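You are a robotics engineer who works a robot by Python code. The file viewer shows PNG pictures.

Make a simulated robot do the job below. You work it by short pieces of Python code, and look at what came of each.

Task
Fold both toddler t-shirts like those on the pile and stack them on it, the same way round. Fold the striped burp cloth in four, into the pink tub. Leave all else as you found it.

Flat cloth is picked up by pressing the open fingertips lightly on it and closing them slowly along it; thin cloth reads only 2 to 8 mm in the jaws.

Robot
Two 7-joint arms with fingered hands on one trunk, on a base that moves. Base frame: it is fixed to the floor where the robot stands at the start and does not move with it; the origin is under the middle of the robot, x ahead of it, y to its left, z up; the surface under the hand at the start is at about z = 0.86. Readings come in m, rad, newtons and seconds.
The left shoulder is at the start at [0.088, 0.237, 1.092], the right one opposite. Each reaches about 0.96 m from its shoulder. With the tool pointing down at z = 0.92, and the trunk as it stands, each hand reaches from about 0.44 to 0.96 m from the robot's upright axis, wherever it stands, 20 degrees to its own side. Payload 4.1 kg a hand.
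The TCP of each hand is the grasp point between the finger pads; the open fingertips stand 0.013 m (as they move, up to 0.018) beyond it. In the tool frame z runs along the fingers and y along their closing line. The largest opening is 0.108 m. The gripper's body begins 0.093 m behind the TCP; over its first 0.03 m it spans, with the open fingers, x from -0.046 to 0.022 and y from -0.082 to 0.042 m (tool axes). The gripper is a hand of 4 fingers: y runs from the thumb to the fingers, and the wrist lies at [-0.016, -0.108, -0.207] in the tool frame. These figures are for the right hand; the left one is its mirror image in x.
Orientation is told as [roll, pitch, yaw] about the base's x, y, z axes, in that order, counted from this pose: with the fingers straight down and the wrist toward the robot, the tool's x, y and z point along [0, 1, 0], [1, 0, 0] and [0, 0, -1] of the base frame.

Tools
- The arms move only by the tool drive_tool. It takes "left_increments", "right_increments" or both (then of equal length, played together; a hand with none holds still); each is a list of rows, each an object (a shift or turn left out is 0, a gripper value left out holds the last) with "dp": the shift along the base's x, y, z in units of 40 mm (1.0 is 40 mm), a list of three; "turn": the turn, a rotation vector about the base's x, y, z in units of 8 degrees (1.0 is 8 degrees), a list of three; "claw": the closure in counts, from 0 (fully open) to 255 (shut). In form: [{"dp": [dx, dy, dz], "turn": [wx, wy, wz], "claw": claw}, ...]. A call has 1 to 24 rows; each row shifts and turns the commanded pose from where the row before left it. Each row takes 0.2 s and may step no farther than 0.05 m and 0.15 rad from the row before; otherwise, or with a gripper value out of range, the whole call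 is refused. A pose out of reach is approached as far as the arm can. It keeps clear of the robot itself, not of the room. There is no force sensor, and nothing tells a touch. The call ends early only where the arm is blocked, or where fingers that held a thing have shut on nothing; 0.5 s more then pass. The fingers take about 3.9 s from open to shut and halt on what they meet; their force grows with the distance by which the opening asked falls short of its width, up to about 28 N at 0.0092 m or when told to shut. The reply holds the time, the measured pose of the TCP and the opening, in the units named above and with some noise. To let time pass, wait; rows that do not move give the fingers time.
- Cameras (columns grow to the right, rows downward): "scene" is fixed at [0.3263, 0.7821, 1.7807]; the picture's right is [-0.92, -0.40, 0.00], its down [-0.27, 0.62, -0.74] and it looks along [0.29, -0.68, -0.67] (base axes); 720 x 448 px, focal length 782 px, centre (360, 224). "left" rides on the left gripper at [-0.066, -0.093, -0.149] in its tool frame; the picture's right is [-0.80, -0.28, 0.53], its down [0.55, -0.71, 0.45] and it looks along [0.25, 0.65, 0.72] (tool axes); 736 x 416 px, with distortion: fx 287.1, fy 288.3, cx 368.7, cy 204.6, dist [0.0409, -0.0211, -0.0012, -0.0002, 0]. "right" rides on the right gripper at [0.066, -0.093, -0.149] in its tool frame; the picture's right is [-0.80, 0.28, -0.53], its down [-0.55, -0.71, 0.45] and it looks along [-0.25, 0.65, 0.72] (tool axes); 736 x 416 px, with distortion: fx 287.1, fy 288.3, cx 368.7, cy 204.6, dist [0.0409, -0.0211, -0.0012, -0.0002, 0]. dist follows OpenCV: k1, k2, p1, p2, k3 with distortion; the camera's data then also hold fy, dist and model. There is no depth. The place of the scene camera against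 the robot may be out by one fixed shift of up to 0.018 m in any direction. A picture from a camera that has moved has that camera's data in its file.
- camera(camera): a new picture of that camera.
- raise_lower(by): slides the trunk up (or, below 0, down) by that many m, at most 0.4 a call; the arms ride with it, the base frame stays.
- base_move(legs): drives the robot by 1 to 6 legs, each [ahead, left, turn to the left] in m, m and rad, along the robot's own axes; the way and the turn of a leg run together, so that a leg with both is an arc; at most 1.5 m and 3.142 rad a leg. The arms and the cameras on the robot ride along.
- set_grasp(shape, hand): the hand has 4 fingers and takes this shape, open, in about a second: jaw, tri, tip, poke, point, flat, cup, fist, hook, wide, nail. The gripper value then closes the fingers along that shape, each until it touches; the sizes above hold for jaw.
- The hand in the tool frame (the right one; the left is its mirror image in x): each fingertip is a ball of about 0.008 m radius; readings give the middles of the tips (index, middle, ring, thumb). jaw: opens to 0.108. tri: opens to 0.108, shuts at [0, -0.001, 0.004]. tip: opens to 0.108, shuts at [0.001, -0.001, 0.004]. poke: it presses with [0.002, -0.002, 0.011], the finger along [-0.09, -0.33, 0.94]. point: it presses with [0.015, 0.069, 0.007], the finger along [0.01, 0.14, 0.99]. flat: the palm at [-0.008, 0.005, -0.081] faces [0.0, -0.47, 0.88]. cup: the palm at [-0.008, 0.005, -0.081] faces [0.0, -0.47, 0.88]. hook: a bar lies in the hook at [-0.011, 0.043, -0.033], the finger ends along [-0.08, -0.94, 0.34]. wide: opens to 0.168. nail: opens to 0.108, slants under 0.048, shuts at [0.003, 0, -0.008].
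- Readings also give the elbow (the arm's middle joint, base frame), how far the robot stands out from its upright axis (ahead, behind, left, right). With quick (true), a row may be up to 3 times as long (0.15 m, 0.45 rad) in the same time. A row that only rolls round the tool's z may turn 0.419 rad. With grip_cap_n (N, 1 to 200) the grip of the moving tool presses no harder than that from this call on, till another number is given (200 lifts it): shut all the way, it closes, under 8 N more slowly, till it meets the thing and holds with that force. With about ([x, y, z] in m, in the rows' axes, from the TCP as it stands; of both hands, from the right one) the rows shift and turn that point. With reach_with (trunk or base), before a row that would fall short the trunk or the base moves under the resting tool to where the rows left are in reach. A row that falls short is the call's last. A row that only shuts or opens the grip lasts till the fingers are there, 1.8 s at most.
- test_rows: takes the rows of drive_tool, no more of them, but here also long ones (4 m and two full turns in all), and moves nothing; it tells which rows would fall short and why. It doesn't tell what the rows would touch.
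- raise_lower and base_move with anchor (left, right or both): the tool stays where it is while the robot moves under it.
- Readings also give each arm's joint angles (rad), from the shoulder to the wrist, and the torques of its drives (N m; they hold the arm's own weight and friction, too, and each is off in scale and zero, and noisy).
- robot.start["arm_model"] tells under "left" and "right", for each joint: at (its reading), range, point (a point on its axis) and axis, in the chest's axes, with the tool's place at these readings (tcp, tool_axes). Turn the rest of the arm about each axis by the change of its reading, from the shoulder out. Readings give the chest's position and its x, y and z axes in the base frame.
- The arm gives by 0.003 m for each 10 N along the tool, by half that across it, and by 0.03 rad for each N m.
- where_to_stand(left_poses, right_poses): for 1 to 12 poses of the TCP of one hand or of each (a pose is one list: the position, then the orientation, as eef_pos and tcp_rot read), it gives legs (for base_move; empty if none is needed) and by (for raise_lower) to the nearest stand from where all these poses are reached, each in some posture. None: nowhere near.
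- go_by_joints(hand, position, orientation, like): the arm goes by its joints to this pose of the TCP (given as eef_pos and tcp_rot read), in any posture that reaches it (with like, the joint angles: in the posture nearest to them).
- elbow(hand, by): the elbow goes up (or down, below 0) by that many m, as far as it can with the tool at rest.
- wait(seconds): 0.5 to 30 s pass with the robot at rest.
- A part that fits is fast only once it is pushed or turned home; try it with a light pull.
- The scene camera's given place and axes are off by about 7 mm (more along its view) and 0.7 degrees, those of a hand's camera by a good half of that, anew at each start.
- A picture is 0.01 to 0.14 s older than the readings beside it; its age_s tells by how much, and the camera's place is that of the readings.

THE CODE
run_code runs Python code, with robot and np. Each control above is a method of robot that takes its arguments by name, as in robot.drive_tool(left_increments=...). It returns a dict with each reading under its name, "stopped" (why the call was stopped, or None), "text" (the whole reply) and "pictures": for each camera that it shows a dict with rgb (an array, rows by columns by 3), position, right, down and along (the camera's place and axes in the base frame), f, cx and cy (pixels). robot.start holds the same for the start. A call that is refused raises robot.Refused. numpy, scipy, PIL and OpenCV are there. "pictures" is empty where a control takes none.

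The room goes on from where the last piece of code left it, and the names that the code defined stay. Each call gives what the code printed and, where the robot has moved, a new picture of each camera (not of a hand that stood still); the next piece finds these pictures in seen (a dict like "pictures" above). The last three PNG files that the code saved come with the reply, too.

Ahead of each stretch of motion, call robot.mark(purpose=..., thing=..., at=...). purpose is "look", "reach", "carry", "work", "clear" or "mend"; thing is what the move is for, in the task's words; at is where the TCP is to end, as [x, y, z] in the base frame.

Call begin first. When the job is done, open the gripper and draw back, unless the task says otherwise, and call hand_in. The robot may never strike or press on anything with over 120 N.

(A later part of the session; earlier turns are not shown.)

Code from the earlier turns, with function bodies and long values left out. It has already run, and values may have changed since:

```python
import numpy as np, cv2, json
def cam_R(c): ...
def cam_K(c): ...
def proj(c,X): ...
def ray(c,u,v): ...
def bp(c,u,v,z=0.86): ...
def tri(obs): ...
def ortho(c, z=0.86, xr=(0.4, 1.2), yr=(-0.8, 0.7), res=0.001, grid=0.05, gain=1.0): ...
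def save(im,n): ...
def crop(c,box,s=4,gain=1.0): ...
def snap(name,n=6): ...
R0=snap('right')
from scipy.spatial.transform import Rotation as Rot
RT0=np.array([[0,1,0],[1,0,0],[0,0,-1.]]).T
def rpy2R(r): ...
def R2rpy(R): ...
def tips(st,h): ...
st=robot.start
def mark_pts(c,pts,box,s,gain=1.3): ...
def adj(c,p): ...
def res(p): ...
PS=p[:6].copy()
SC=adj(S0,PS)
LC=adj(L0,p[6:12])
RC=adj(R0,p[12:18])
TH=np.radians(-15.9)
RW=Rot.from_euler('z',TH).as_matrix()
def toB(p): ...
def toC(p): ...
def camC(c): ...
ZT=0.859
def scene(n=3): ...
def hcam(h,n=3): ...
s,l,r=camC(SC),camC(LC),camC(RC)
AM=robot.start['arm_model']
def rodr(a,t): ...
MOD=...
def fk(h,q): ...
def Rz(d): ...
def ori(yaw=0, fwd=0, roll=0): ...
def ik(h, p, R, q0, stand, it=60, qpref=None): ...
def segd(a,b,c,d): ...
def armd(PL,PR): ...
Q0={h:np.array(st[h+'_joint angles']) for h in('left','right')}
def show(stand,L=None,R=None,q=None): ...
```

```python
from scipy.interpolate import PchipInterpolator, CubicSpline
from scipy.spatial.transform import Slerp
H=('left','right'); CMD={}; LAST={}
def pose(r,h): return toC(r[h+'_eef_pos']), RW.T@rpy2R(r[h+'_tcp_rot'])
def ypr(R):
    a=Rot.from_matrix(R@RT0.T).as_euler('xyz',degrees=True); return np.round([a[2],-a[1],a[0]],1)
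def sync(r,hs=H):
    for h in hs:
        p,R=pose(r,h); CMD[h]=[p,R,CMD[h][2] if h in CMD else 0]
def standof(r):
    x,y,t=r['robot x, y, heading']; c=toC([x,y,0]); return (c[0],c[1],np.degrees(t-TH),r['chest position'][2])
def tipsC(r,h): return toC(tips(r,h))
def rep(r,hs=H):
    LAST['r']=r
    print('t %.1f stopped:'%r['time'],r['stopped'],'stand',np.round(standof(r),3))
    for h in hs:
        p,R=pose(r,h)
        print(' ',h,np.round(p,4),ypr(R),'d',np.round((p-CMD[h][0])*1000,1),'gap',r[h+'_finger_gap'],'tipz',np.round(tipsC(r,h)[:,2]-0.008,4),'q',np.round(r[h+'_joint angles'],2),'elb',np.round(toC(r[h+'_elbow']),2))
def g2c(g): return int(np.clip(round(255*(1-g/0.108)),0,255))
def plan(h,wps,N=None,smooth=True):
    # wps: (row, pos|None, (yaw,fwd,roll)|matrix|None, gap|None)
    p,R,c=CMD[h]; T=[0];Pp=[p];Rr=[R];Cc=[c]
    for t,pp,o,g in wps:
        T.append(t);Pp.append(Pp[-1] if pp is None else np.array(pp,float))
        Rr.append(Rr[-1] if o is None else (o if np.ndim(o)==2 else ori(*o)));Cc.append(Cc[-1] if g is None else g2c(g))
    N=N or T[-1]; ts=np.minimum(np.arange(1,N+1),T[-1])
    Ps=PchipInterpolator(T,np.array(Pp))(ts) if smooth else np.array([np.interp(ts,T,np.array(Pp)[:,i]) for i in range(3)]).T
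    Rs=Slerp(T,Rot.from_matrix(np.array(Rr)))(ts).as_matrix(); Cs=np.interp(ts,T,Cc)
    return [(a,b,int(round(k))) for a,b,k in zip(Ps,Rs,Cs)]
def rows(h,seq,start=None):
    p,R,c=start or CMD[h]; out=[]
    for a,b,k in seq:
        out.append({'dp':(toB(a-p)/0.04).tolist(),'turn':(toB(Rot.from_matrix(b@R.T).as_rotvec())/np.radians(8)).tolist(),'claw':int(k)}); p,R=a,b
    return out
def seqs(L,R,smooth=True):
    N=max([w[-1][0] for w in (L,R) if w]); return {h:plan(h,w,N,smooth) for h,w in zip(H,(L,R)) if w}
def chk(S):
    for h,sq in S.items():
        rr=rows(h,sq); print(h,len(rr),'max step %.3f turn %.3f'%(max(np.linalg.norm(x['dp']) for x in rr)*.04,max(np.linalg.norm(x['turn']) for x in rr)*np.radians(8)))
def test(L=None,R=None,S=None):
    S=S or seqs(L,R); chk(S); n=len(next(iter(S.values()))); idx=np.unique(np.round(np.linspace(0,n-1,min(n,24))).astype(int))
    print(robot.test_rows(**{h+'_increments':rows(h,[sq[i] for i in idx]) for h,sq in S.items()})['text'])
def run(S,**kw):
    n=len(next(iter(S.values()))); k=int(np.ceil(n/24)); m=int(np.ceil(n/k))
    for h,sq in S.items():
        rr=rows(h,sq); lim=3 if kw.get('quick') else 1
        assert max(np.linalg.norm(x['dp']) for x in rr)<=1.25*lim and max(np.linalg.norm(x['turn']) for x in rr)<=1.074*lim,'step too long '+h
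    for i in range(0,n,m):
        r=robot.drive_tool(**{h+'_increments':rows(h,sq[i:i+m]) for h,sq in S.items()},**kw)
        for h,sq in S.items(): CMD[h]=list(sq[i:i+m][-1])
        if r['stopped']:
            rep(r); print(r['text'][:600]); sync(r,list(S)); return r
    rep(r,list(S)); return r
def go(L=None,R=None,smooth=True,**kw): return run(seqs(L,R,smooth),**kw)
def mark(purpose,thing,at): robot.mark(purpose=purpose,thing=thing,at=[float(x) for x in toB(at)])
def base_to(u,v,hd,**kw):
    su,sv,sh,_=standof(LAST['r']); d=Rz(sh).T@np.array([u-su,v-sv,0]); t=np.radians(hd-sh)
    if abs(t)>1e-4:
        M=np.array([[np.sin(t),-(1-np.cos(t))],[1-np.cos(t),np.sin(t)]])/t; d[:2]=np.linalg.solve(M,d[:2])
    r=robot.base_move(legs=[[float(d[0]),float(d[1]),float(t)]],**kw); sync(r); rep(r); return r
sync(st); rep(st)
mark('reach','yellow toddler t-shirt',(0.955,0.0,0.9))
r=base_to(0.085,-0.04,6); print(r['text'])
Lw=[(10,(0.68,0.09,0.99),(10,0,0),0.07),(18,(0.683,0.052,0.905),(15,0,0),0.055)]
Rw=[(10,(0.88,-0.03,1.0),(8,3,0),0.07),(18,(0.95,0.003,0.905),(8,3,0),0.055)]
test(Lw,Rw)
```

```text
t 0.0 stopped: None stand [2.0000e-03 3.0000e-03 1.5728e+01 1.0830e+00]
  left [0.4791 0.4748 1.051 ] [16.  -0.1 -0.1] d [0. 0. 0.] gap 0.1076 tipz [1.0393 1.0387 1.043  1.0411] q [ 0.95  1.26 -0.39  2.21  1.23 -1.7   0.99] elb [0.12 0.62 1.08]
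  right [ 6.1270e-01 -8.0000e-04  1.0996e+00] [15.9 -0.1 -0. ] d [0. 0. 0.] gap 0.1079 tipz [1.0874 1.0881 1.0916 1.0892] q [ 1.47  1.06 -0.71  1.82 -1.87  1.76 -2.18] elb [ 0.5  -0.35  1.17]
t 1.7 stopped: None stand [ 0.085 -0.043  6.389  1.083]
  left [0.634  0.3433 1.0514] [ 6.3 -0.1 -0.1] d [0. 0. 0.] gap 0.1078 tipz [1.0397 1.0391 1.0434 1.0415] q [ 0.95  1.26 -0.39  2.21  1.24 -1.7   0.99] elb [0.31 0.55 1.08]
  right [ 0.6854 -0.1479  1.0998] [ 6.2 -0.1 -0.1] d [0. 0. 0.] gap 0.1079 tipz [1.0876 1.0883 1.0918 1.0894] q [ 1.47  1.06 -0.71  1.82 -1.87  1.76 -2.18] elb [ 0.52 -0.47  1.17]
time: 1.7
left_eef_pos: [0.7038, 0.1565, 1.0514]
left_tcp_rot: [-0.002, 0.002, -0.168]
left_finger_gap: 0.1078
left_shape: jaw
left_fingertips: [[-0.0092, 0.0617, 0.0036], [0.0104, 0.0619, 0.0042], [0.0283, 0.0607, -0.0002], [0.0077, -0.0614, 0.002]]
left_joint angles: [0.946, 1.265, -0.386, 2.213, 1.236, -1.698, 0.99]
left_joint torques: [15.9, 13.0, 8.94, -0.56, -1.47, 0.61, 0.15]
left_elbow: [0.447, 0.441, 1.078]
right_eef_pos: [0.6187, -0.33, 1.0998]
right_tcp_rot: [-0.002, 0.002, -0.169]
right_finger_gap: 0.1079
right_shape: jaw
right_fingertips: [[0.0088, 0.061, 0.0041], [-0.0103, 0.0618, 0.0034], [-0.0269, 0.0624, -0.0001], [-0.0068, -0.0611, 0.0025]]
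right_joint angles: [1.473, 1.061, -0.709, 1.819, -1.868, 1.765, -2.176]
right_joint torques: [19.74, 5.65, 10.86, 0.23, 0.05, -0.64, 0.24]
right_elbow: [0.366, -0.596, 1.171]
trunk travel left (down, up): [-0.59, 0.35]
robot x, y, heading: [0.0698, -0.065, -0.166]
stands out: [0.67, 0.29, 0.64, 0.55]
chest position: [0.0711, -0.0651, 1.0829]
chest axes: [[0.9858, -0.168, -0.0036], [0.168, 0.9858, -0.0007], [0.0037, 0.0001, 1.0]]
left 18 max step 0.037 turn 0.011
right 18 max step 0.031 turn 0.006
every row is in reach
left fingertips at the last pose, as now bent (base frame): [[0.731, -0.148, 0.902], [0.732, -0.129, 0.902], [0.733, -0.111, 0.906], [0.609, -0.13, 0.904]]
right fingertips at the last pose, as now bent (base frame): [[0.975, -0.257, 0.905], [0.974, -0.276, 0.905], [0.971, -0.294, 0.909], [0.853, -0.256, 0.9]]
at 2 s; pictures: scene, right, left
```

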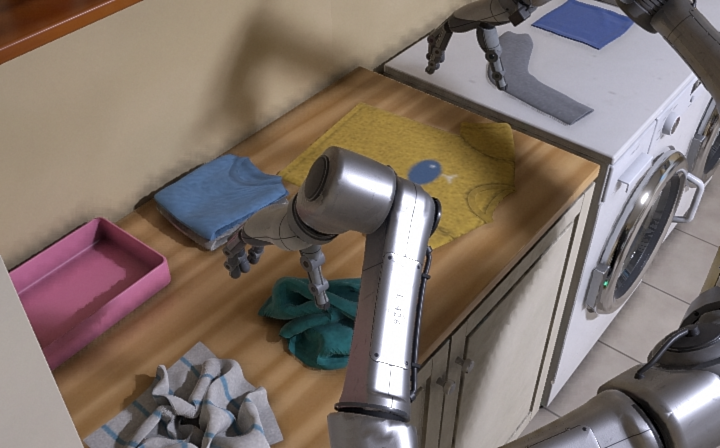

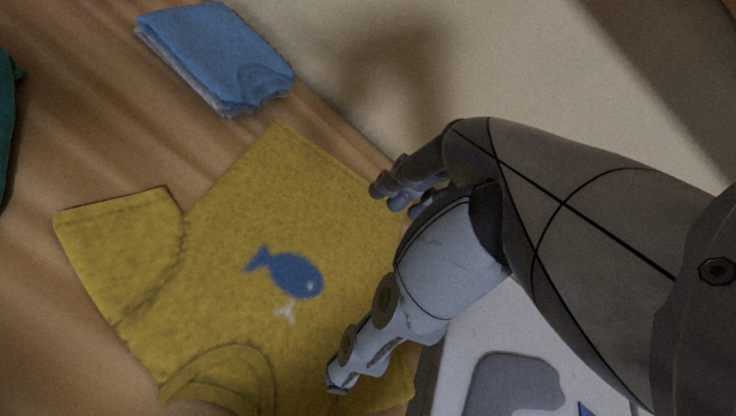

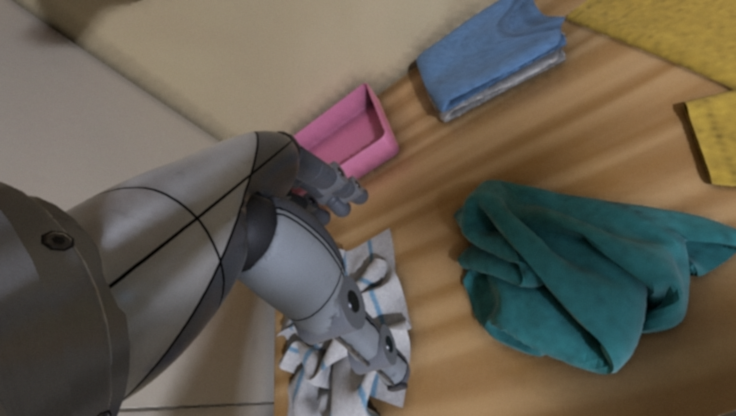

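```python
R1,L1,S1=hcam('right',5),hcam('left',5),scene(5)
print('sleeve tip',np.round(bp(R1,52.5,216,0.862),3),'hem corner',np.round(bp(R1,280,120,0.862),3),np.round(bp(L1,566,17,0.862),3),'burp',np.round(bp(L1,387,229,0.86),3))
mark('reach','yellow toddler t-shirt',(0.95,0.003,0.895))
Lw=[(10,(0.68,0.10,0.99),(10,0,0),0.07),(18,(0.683,0.054,0.895),(15,0,0),0.055)]
Rw=[(10,(0.88,-0.03,1.0),(8,2,0),0.07),(18,(0.953,0.006,0.895),(6,2,0),0.055)]
r=go(Lw,Rw)
print(r['left_fingertips'],r['right_fingertips']); print(r['left_joint torques'],r['right_joint torques'])
```

```text
sleeve tip [0.661 0.091 0.862] hem corner [0.973 0.03  0.862] [0.965 0.038 0.862] burp [0.782 0.4   0.86 ]
t 6.4 stopped: None stand [ 0.085 -0.043  6.389  1.082]
  left [0.6822 0.0536 0.8958] [14.9 -0.1  0. ] d [-0.8 -0.4  0.8] gap 0.0551 tipz [0.8833 0.8834 0.8869 0.8846] q [ 1.34  0.69 -1.24  2.14  0.85 -1.75  1.78] elb [0.49 0.37 1.06]
  right [0.9531 0.0055 0.8963] [6.  1.9 0.2] d [ 0.1 -0.5  1.3] gap 0.055 tipz [0.8858 0.8854 0.8891 0.8835] q [ 1.47  0.39 -0.92  0.65 -2.22  1.12 -2.58] elb [ 0.58 -0.24  1.09]
[[-0.0073, 0.0356, 0.0044], [0.0103, 0.0349, 0.0043], [0.0264, 0.0358, 0.0008], [0.0031, -0.0348, 0.0033]] [[0.0079, 0.0349, 0.0037], [-0.0093, 0.0357, 0.0041], [-0.0273, 0.0354, 0.0003], [-0.003, -0.0363, 0.0036]]
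[21.18, 7.19, 9.75, 0.53, -1.51, -0.21, 0.17] [28.63, 7.43, 9.46, 5.01, 0.75, -0.76, 0.12]
at 6 s; pictures: scene, right, left
```

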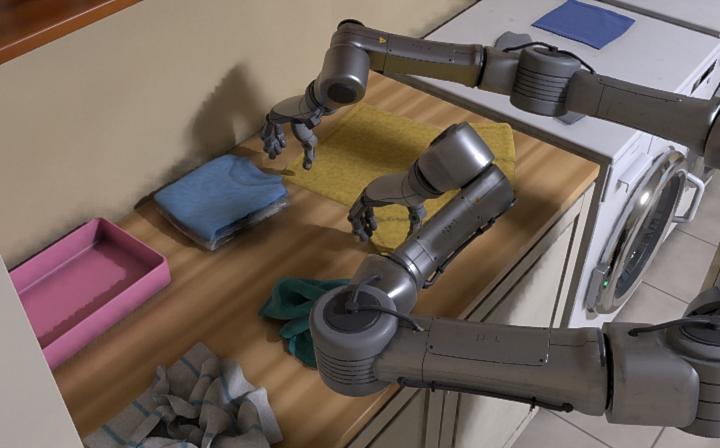

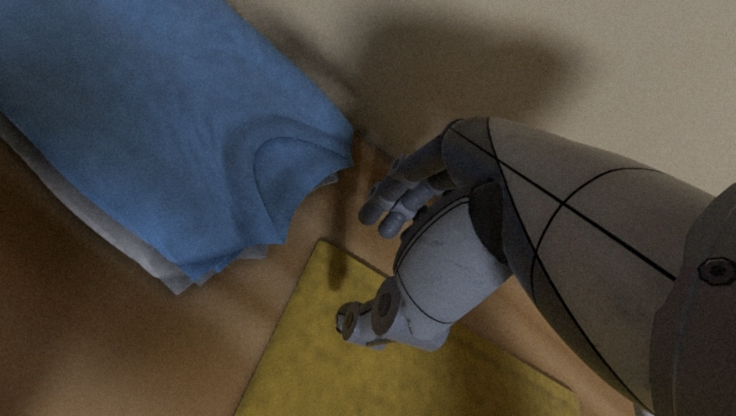

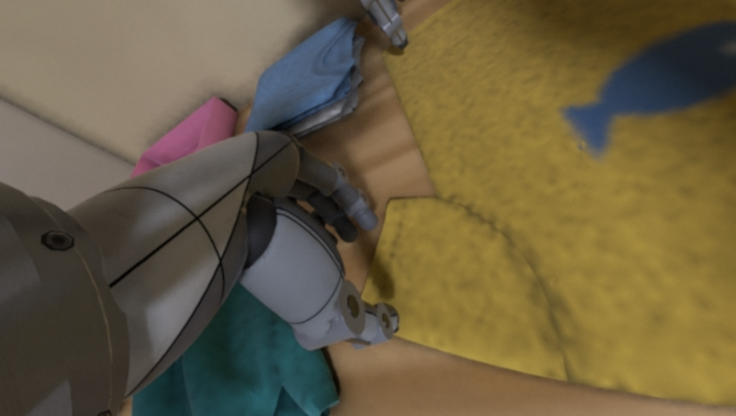

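```python
R2,L2,S2=hcam('right',5),hcam('left',5),scene(5)
print(tri([(R2,320,238),(R1,280,120),(L2,384,54),(L1,566,17)]))
print(tri([(L2,387.5,198),(R1,164,185),(camC(R0),308.7,227.7),(L1,687,102)]))
print(tri([(L2,568,381),(R1,113,326),(camC(R0),281,340),(s,454,238.3)]))
print(tri([(R2,177,296),(R1,221,118)]))
def over(im,pts,xr,yr,res,col=(255,0,0),rad=0.008):
    for p in pts: cv2.circle(im,(int((yr[1]-p[1])/res),int((xr[1]-p[0])/res)),max(2,int(rad/res)),col,1,cv2.LINE_AA)
    return im
a=over(ortho(R2,0.862,(0.85,1.1),(-0.1,0.15),0.0004,gain=2.2),tipsC(r,'right'),(0.85,1.1),(-0.1,0.15),0.0004)
b=over(ortho(L2,0.862,(0.57,0.82),(-0.1,0.15),0.0004,gain=1.6),tipsC(r,'left'),(0.57,0.82),(-0.1,0.15),0.0004)
save(np.hstack([a,b]),'a.png')
save(crop(R2,(0,0,400,320),3,2.2),'b.png')
```

```text
(array([0.9778737, 0.0330003, 0.8535033]), [array([0.8, 0.4]), array([-1.2,  0.6]), array([ 0.6, -1.1]), array([-1.2, -0.4])])
(array([0.74862555, 0.04908887, 0.86721986]), [array([-0.2, -0.4]), array([-0.8,  2.7]), array([-0.9, -0.6]), array([-1.7, -2.6])])
(array([ 0.61100012, -0.0287405 ,  0.8659467 ]), [array([2.3, 1.9]), array([0.8, 0.6]), array([-1.3, -0.1]), array([-0.9, -0.5])])
(array([0.88905004, 0.08139775, 0.86870376]), [array([-4. , -0.1]), array([1.2, 0.4])])
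Traceback (most recent call last):
  File "code12", line 12, in <module>
    save(np.hstack([a,b]),'a.png')
         ~~~~~~~~~^^^^^^^
ValueError: all the input array dimensions except for the concatenation axis must match exactly, but along dimension 0, the array at index 0 has size 626 and the array at index 1 has size 625
at 6 s; pictures: none, as the robot has not moved
```

```python
def hs(*ims):
    h=min(i.shape[0] for i in ims); return np.hstack([i[:h] for i in ims])
save(hs(a,b),'a.png')
save(crop(R2,(0,0,400,320),3,2.2),'b.png')
```

```text
at 6 s; pictures: a.png, b.png
```

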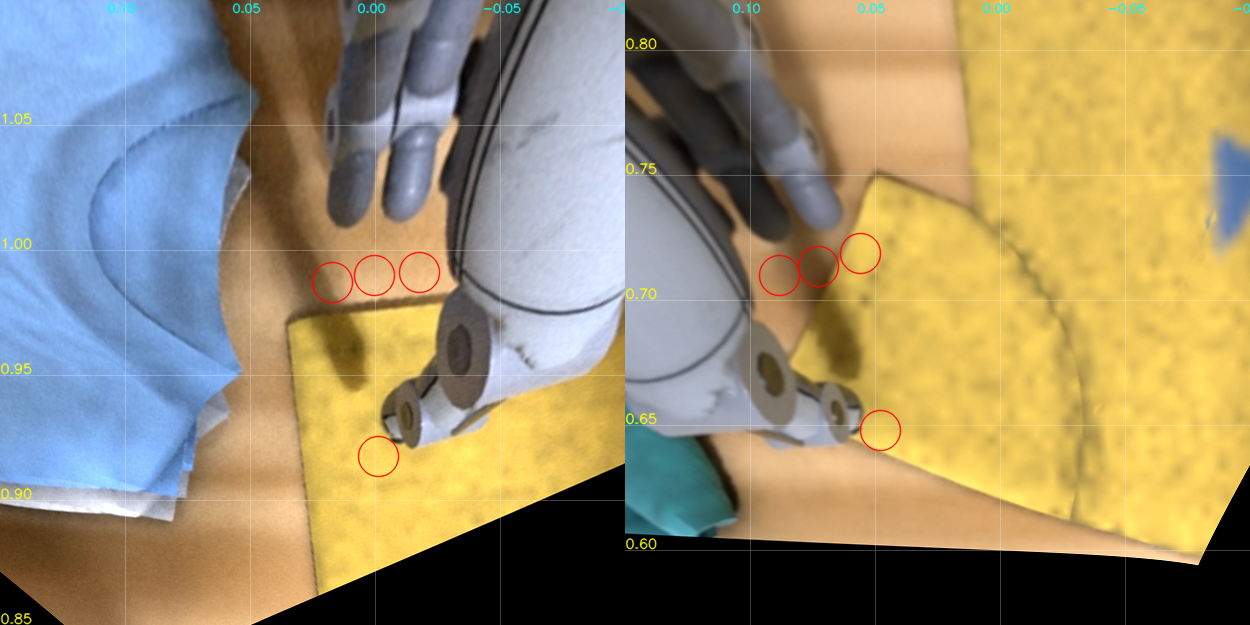

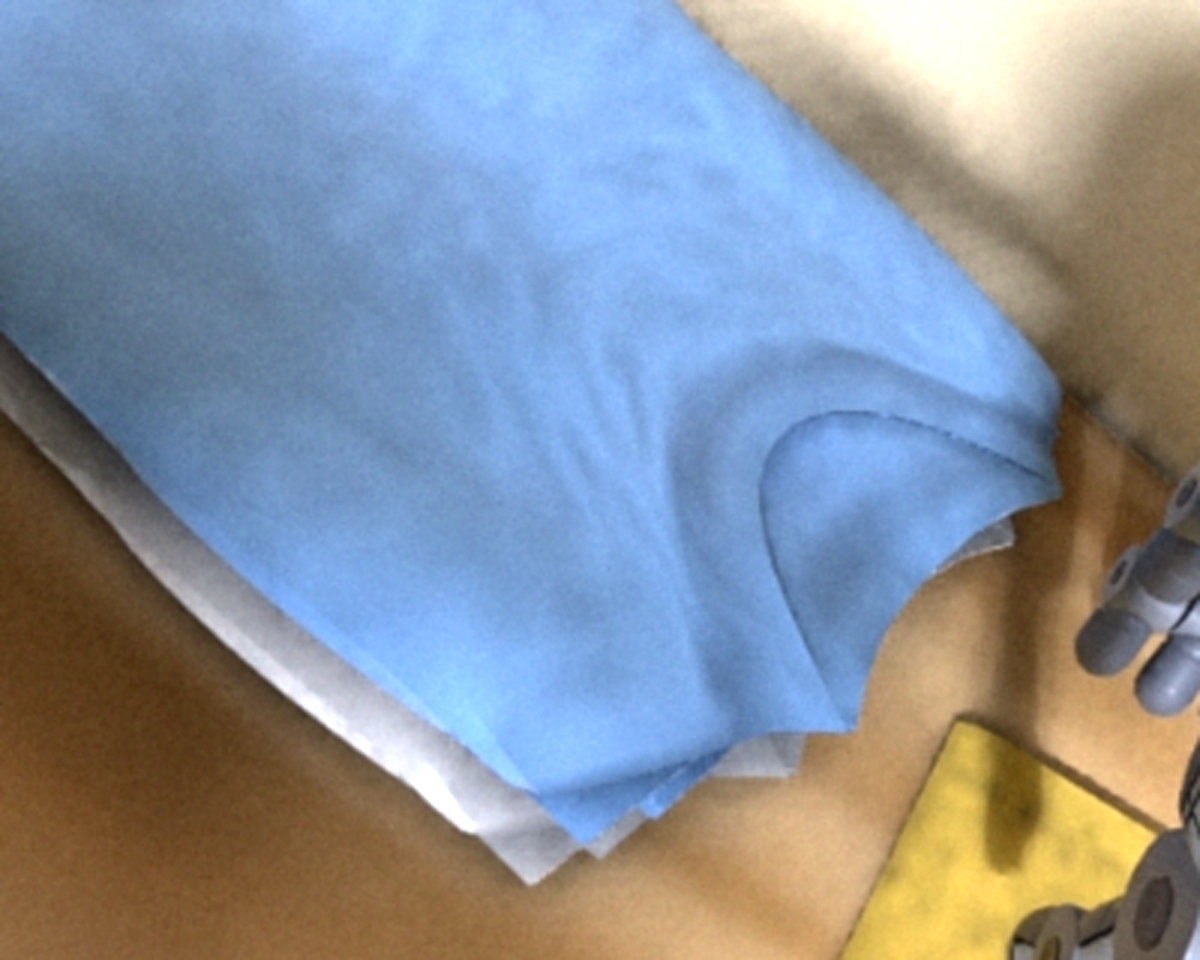

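```python
def tq(r): print('  tq',r['left_joint torques'],r['right_joint torques'])
def ft(r,hs=H):
    for h in hs: print('  tips',h,r[h+'_fingertips'])
mark('reach','yellow toddler t-shirt',(0.957,0.014,0.870))
r=go([(3,(0.681,0.051,0.877),None,None),(5,(0.681,0.051,0.870),None,None)],[(3,(0.957,0.014,0.877),(6,0,0),None),(5,(0.957,0.014,0.870),None,None)])
tq(r);ft(r)
```

```text
t 7.9 stopped: None stand [ 0.085 -0.043  6.389  1.082]
  left [0.6806 0.0507 0.8737] [14.9  0.3 -0.1] d [-0.4 -0.3  3.7] gap 0.0551 tipz [0.8615 0.8616 0.865  0.8622] q [ 1.31  0.67 -1.27  2.13  0.79 -1.74  1.8 ] elb [0.49 0.37 1.05]
  right [0.9569 0.0136 0.8732] [ 6.  -0.1  0.2] d [-0.1 -0.4  3.2] gap 0.055 tipz [0.8615 0.861  0.8647 0.8625] q [ 1.48  0.32 -0.91  0.51 -2.21  1.08 -2.65] elb [ 0.58 -0.21  1.08]
  tq [17.85, 6.09, 7.53, 0.7, -0.48, 0.1, 0.08] [26.36, 6.11, 7.55, 4.59, 0.69, -0.51, 0.03]
  tips left [[-0.0073, 0.0356, 0.0044], [0.0103, 0.0349, 0.0043], [0.0264, 0.0358, 0.0008], [0.0031, -0.0348, 0.0033]]
  tips right [[0.0079, 0.0349, 0.0037], [-0.0093, 0.0357, 0.0041], [-0.0273, 0.0354, 0.0003], [-0.0037, -0.0349, 0.0028]]
at 8 s; pictures: scene, right, left
```

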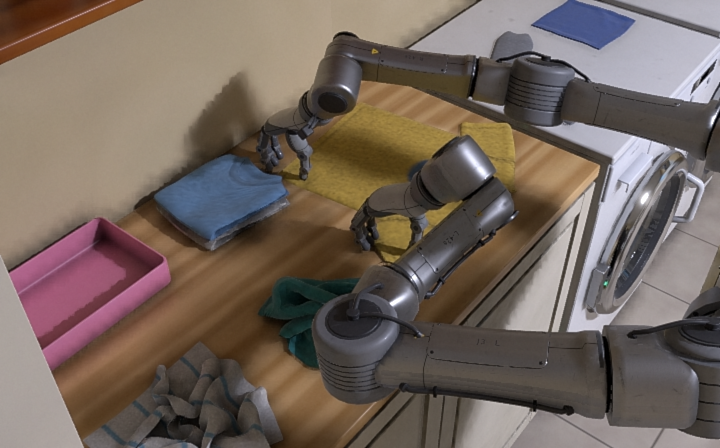

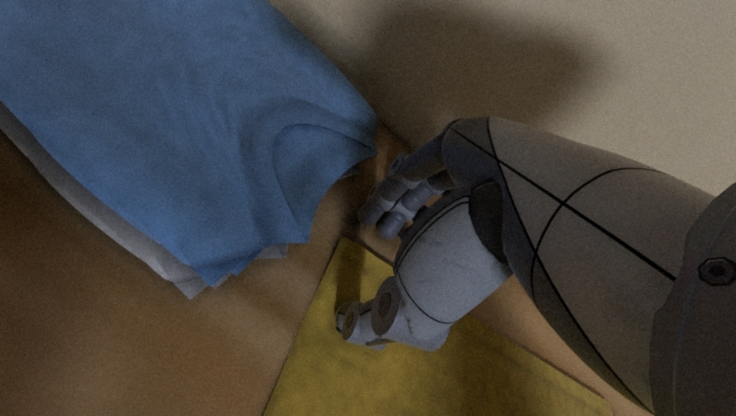

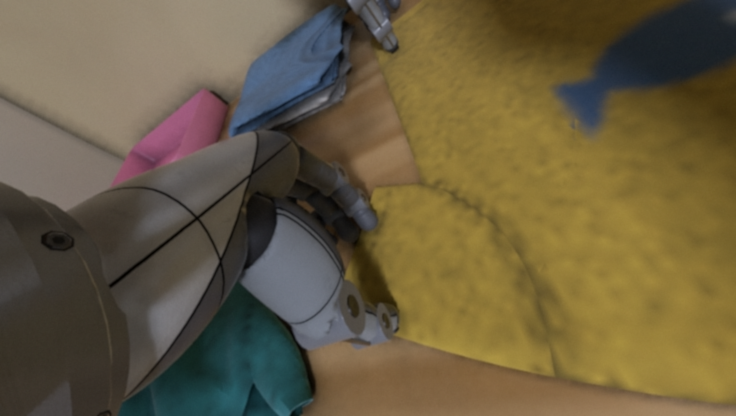

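```python
ZT=0.860
mark('work','yellow toddler t-shirt',(0.957,0.014,0.871))
def closing(h,dz=0.0,n=10):
    p=CMD[h][0]+[0,0,dz]
    return [(n,p,None,0.013),(n+1,None,None,0.0),(n+4,None,None,0.0)]
r=go(closing('left',0.0005),closing('right',0.0005),smooth=False); tq(r); ft(r)
def views(n=3,g=(2.0,1.6),box=((230,120,530,400),(210,120,510,400)),s=3):
    global Rn,Ln,Sn
    Rn,Ln,Sn=hcam('right',n),hcam('left',n),scene(n)
    save(hs(crop(Ln,box[1],s,g[1]),crop(Rn,box[0],s,g[0])),'h.png')
views()
```

```text
t 12.4 stopped: None stand [ 0.085 -0.043  6.389  1.082]
  left [0.6808 0.0515 0.8733] [15.   0.1 -0.2] d [-0.2  0.5  2.8] gap 0.0084 tipz [0.8616 0.8617 0.8653 0.8653] q [ 1.31  0.68 -1.27  2.13  0.79 -1.73  1.79] elb [0.49 0.37 1.05]
  right [0.9569 0.0138 0.8732] [6.  0.1 0.2] d [-0.1 -0.2  2.7] gap 0.0034 tipz [0.8618 0.8626 0.8657 0.8662] q [ 1.48  0.32 -0.91  0.51 -2.21  1.08 -2.65] elb [ 0.58 -0.21  1.08]
  tq [18.39, 5.71, 7.34, 1.73, -0.36, 0.18, 0.02] [25.76, 6.64, 7.46, 4.51, 0.53, -0.57, 0.12]
  tips left [[-0.0112, 0.0122, 0.0038], [0.0096, 0.0134, 0.0036], [0.0278, 0.0089, -0.0001], [-0.0017, -0.0031, 0.0]]
  tips right [[0.0112, 0.0094, 0.0035], [-0.0105, 0.0086, 0.0026], [-0.0277, 0.0065, -0.0006], [0.0033, 0.0019, -0.001]]
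at 12 s; pictures: scene, right, left, h.png
```

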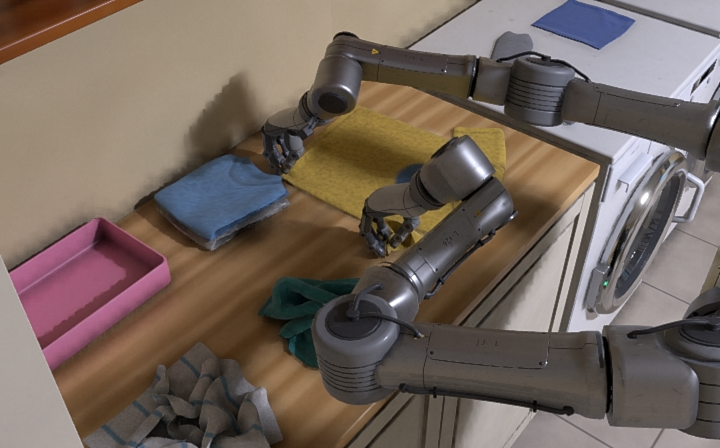

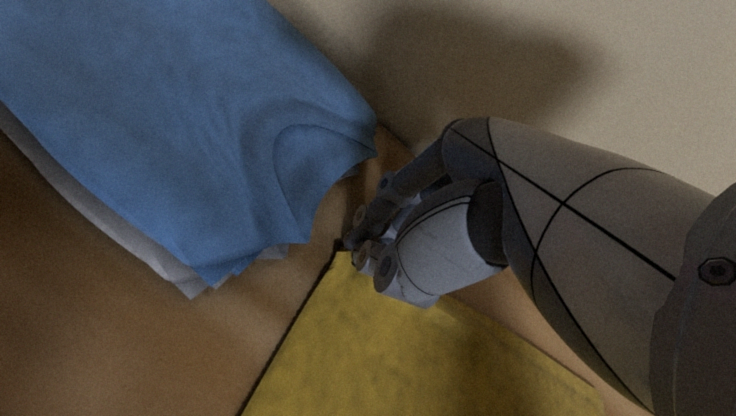

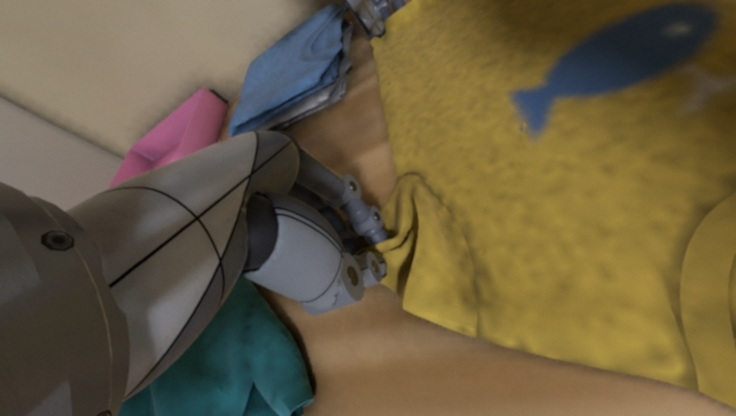

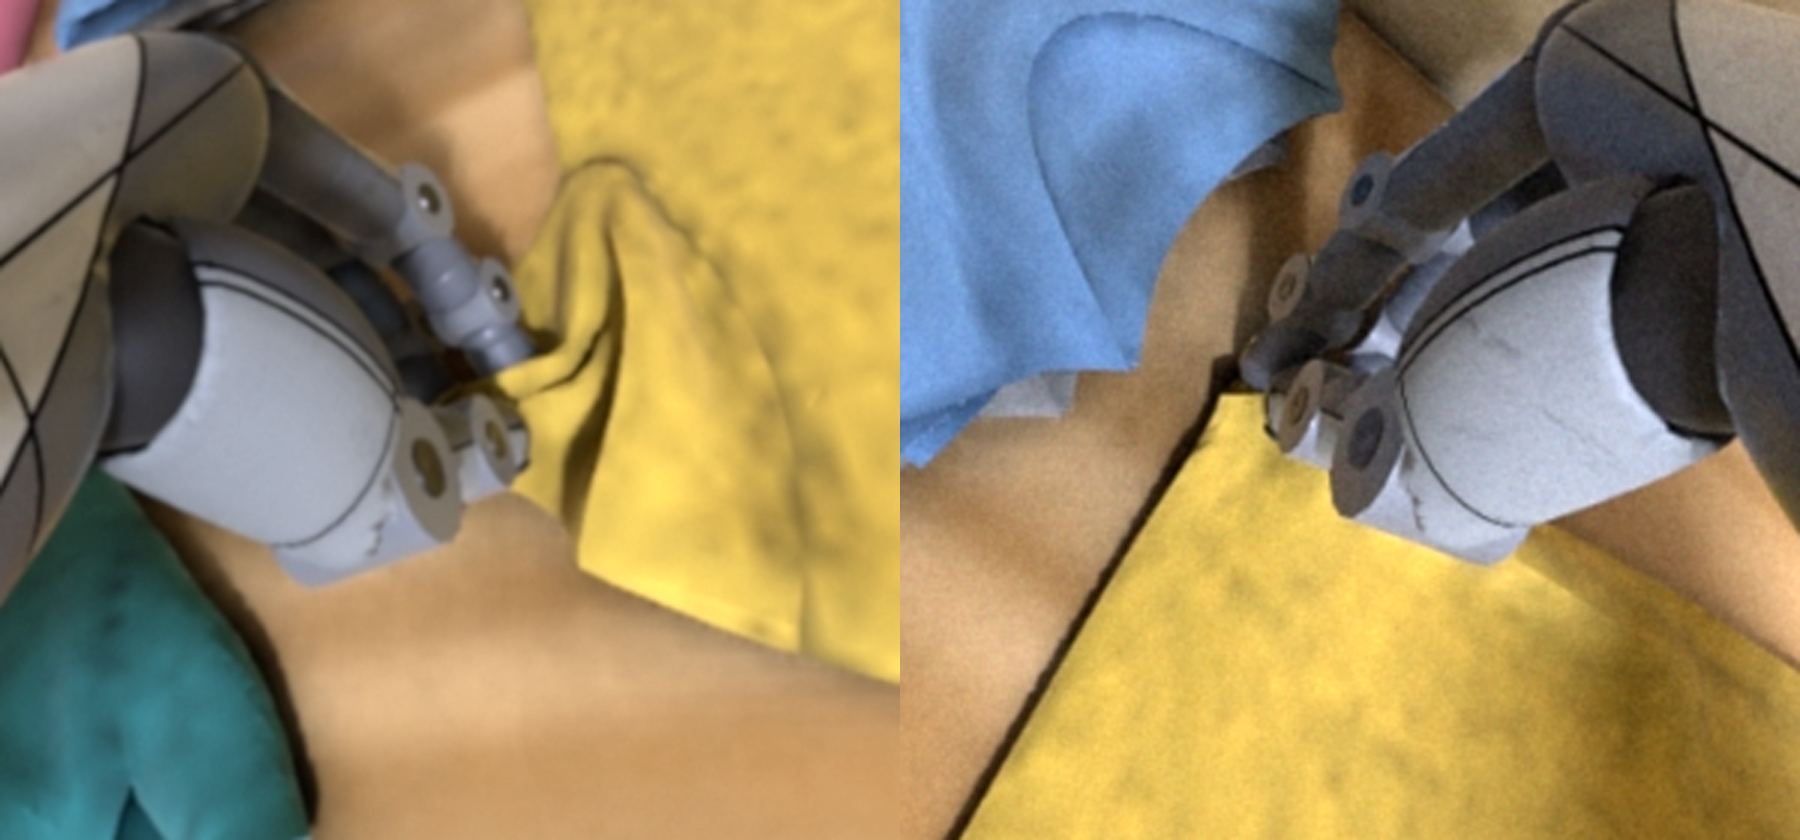

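```python
mark('work','yellow toddler t-shirt',(0.935,-0.015,0.94))
r=go([(2,(0.682,0.05,0.885),None,None),(6,(0.69,0.04,0.95),(10,3,0),None)],[(2,(0.955,0.012,0.885),None,None),(6,(0.94,-0.02,0.94),(2,3,0),None)]); views()
```

```text
t 14.9 stopped: None stand [ 0.085 -0.043  6.389  1.08 ]
  left [0.6887 0.0391 0.9503] [9.9 3.  0.3] d [-1.3 -0.9  0.3] gap 0.0014 tipz [0.9378 0.9383 0.9426 0.9423] q [ 1.44  0.7  -1.2   2.14  0.9  -1.74  1.7 ] elb [0.49 0.36 1.1 ]
  right [ 0.9398 -0.0213  0.941 ] [2.2 2.7 0. ] d [-0.2 -1.3  1. ] gap 0.0 tipz [0.9291 0.934  0.933  0.9356] q [ 1.49  0.49 -0.91  0.83 -2.26  1.26 -2.47] elb [ 0.58 -0.28  1.1 ]
at 15 s; pictures: scene, right, left, h.png
```

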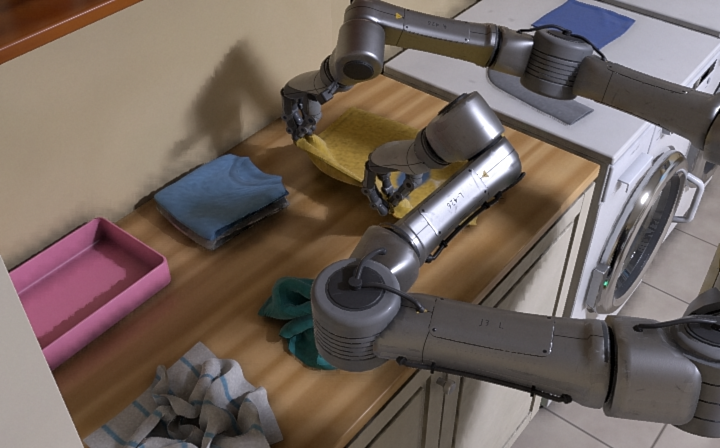

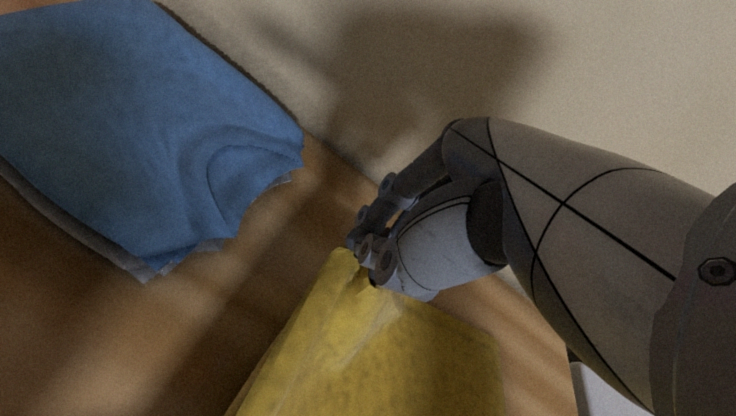

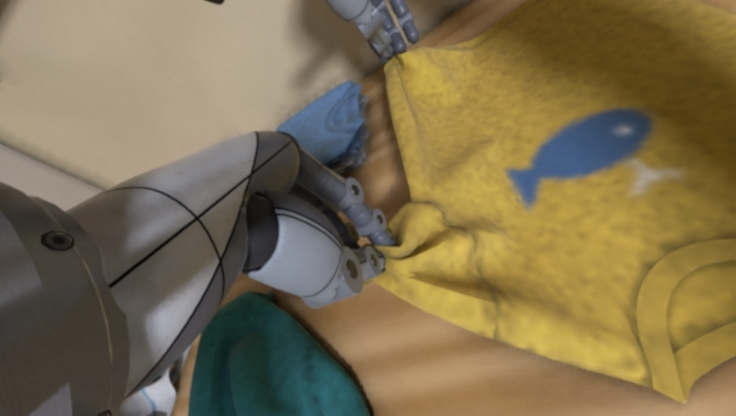

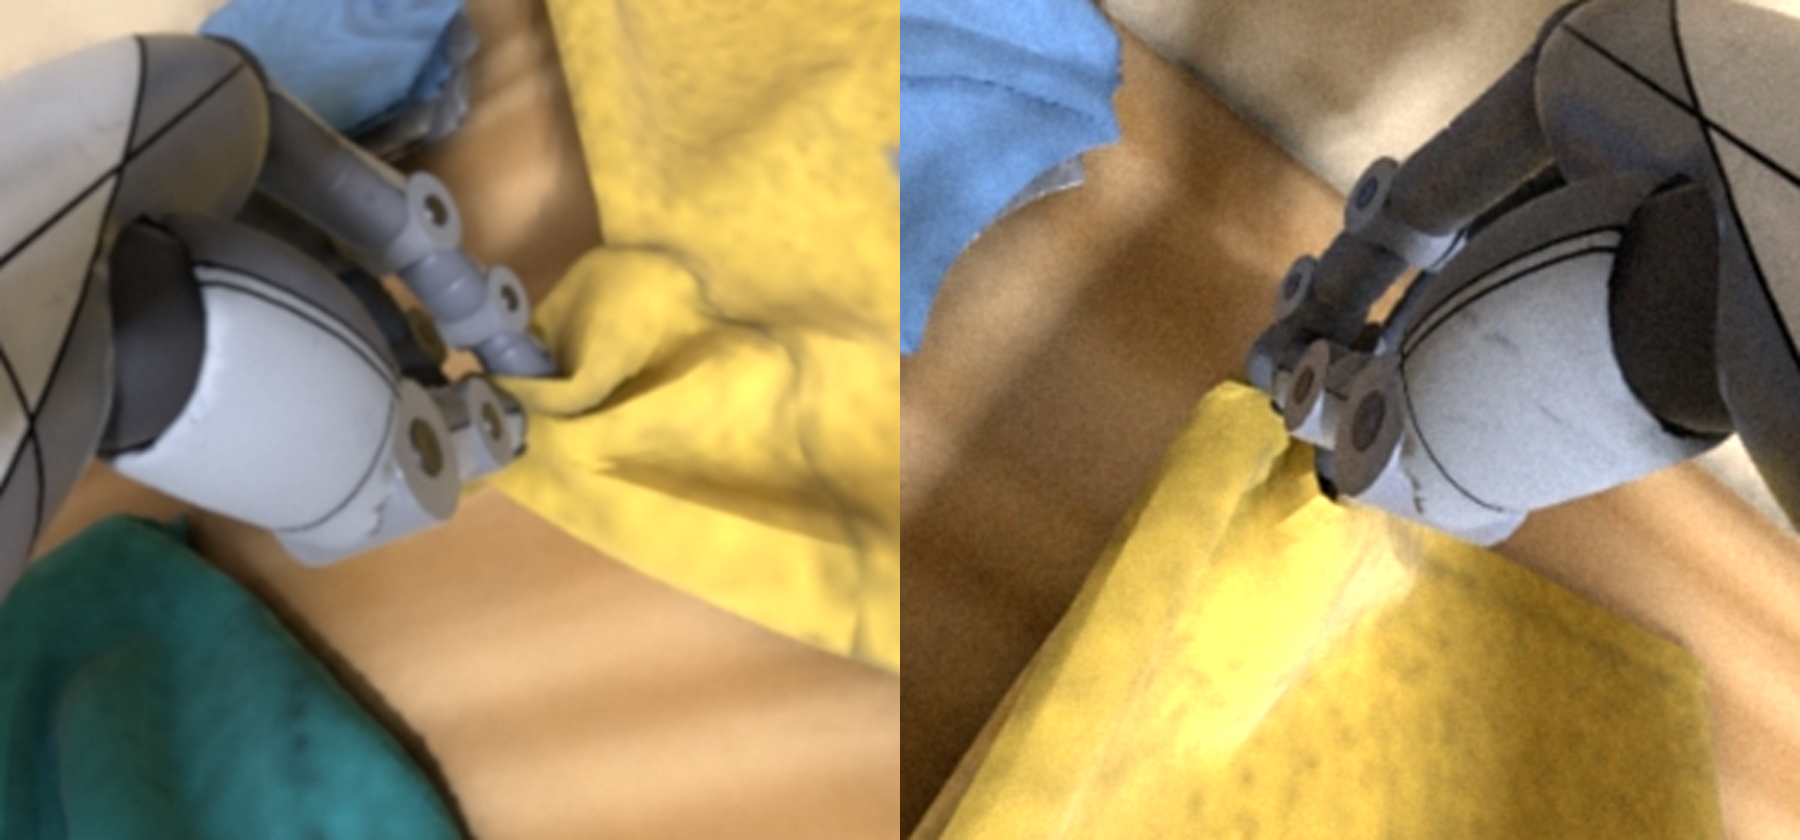

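```python
def pair(c,ang,d,dz=0):
    # returns left,right pos; ang: direction from left to right hand in plan (deg from +u)
    e=np.array([np.cos(np.radians(ang)),np.sin(np.radians(ang)),0]); dh=np.sqrt(d*d-dz*dz); c=np.array(c,float)
    return c-e*dh/2+[0,0,dz/2], c+e*dh/2-[0,0,dz/2]
K=[(7,(0.805,-0.06,1.02),-40,0.268,0.02,(-10,12,0),(-10,12,0)),(14,(0.785,-0.12,1.085),-68,0.272,0.035,(-28,25,0),(-20,25,0)),(20,(0.77,-0.15,1.12),-83,0.275,0.04,(-40,35,0),(-25,35,0))]
Lw=[(k[0],pair(*k[1:5])[0],k[5],None) for k in K]; Rw=[(k[0],pair(*k[1:5])[1],k[6],None) for k in K]
test(Lw,Rw)
mark('work','yellow toddler t-shirt',Lw[-1][1])
r=go(Lw,Rw)
```

```text
left 20 max step 0.013 turn 0.055
right 20 max step 0.023 turn 0.041
every row is in reach
left fingertips at the last pose, as now bent (base frame): [[0.715, -0.238, 1.142], [0.734, -0.225, 1.143], [0.743, -0.209, 1.143], [0.717, -0.223, 1.14]]
right fingertips at the last pose, as now bent (base frame): [[0.693, -0.492, 1.103], [0.67, -0.497, 1.1], [0.661, -0.513, 1.102], [0.684, -0.49, 1.106]]
t 19.0 stopped: stopped in row 16 (right hand): the held thing left the tool; the commanded pose is now the measured one stand [ 0.085 -0.043  6.389  1.085]
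  left [ 7.3920e-01 -9.0000e-04  1.1138e+00] [-30.9  27.5  -0.1] d [-14.2  14.1 -26.2] gap 0.0 tipz [1.1063 1.1063 1.1077 1.1063] q [ 1.44  0.85 -0.99  2.09  0.81 -1.08  1.05] elb [0.47 0.41 1.13]
  right [ 0.8224 -0.2594  1.077 ] [-21.3  27.4   0.1] d [ 35.9  25.6 -23. ] gap 0.0 tipz [1.0676 1.0663 1.0709 1.0657] q [ 1.42  1.17 -0.91  1.84 -2.47  1.65 -1.86] elb [ 0.49 -0.51  1.16]
time: 19.0
left_eef_pos: [0.7107, -0.2034, 1.1138]
left_tcp_rot: [-0.002, -0.48, -0.817]
left_finger_gap: 0.0
left_shape: jaw
left_fingertips: [[-0.0127, 0.0106, 0.005], [0.01, 0.0111, 0.0052], [0.0268, 0.0036, -0.0003], [-0.0021, 0.0012, 0.0001]]
left_joint angles: [1.436, 0.85, -0.991, 2.086, 0.812, -1.082, 1.049]
left_joint torques: [21.24, 8.07, 10.66, -1.03, -1.54, 0.75, 0.25]
left_elbow: [0.561, 0.269, 1.129]
right_eef_pos: [0.7199, -0.4748, 1.077]
right_tcp_rot: [0.002, -0.478, -0.649]
right_finger_gap: 0.0
right_shape: jaw
right_fingertips: [[0.0042, 0.0053, 0.0043], [-0.0103, 0.0006,
at 19 s; pictures: scene, right, left
```

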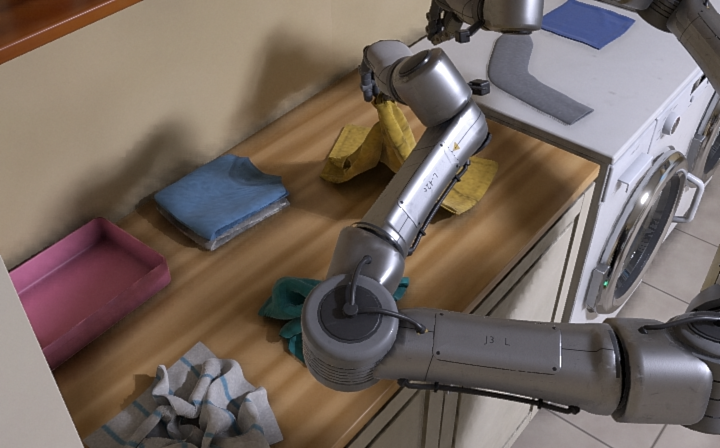

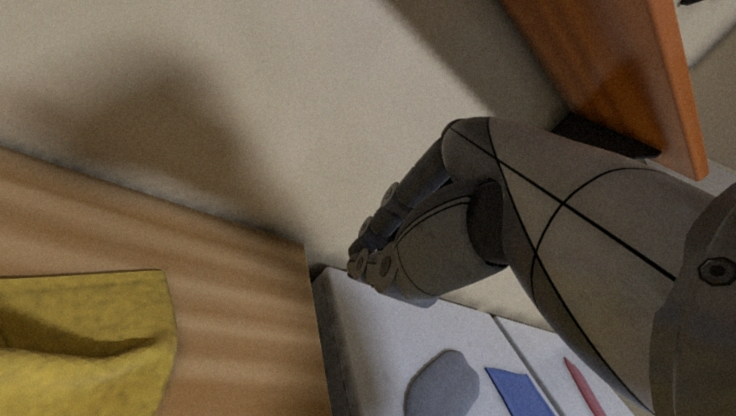

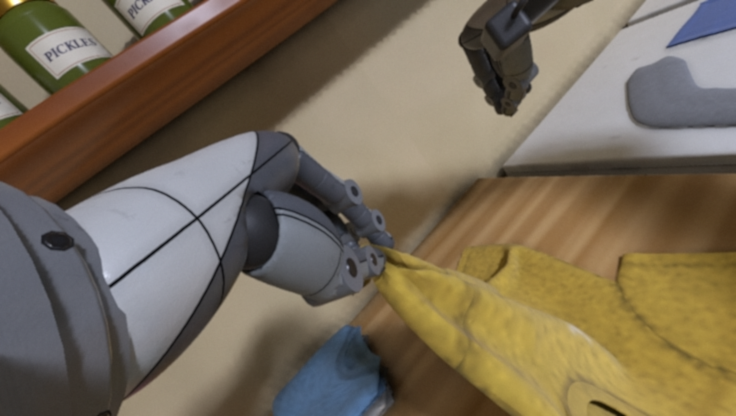

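```python
views(5); ft(r)
def oC(c,z=0.863,xr=(0.5,1.1),yr=(-0.4,0.3),res=0.0008,gain=1.3): return ortho(c,z,xr,yr,res,gain=gain)
save(crop(Sn,(290,70,530,250),5,1.4),'a.png')
save(hs(oC(Sn),oC(Rn,gain=2)),'b.png')
save(oC(Ln),'c.png')
def line2(obs):
    # line parallel to v: find (u,z)
    A=[];b=[]
    for c,uu,vv in obs:
        d=ray(c,uu,vv); n=np.array([d[2],-d[0]]); n/=np.linalg.norm(n); A.append(n); b.append(n@c['position'][[0,2]])
    return np.linalg.lstsq(np.array(A),np.array(b),rcond=None)[0]
print('shelf lower front edge',line2([(Rn,646,0),(Rn,695,178),(Sn,0,64),(Sn,143,0)]))
print('shelf upper front edge',line2([(Rn,672,0),(Rn,708,172),(Ln,0,128),(Ln,205,0),(Sn,0,51),(Sn,115,0)]))
X=Rn['position']; d=ray(Rn,695,178); print('end',X+d*(0.9-X[0])/d[0]); d=ray(Rn,500,0); print('wall junction',X+d*(1.1-X[0])/d[0])
```

```text
tips left [[-0.0127, 0.0106, 0.005], [0.01, 0.0111, 0.0052], [0.0268, 0.0036, -0.0003], [-0.0021, 0.0012, 0.0001]]
  tips right [[0.0042, 0.0053, 0.0043], [-0.0103, 0.0006, 0.0033], [-0.0285, 0.0044, 0.0001], [0.0015, -0.0036, 0.0019]]
shelf lower front edge [0.90877878 1.33337614]
shelf upper front edge [0.90765001 1.34763449]
end [ 0.9        -0.68204898  1.3251781 ]
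wall junction [ 1.1        -0.38911727  1.33292706]
at 19 s; pictures: a.png, b.png, c.png
```

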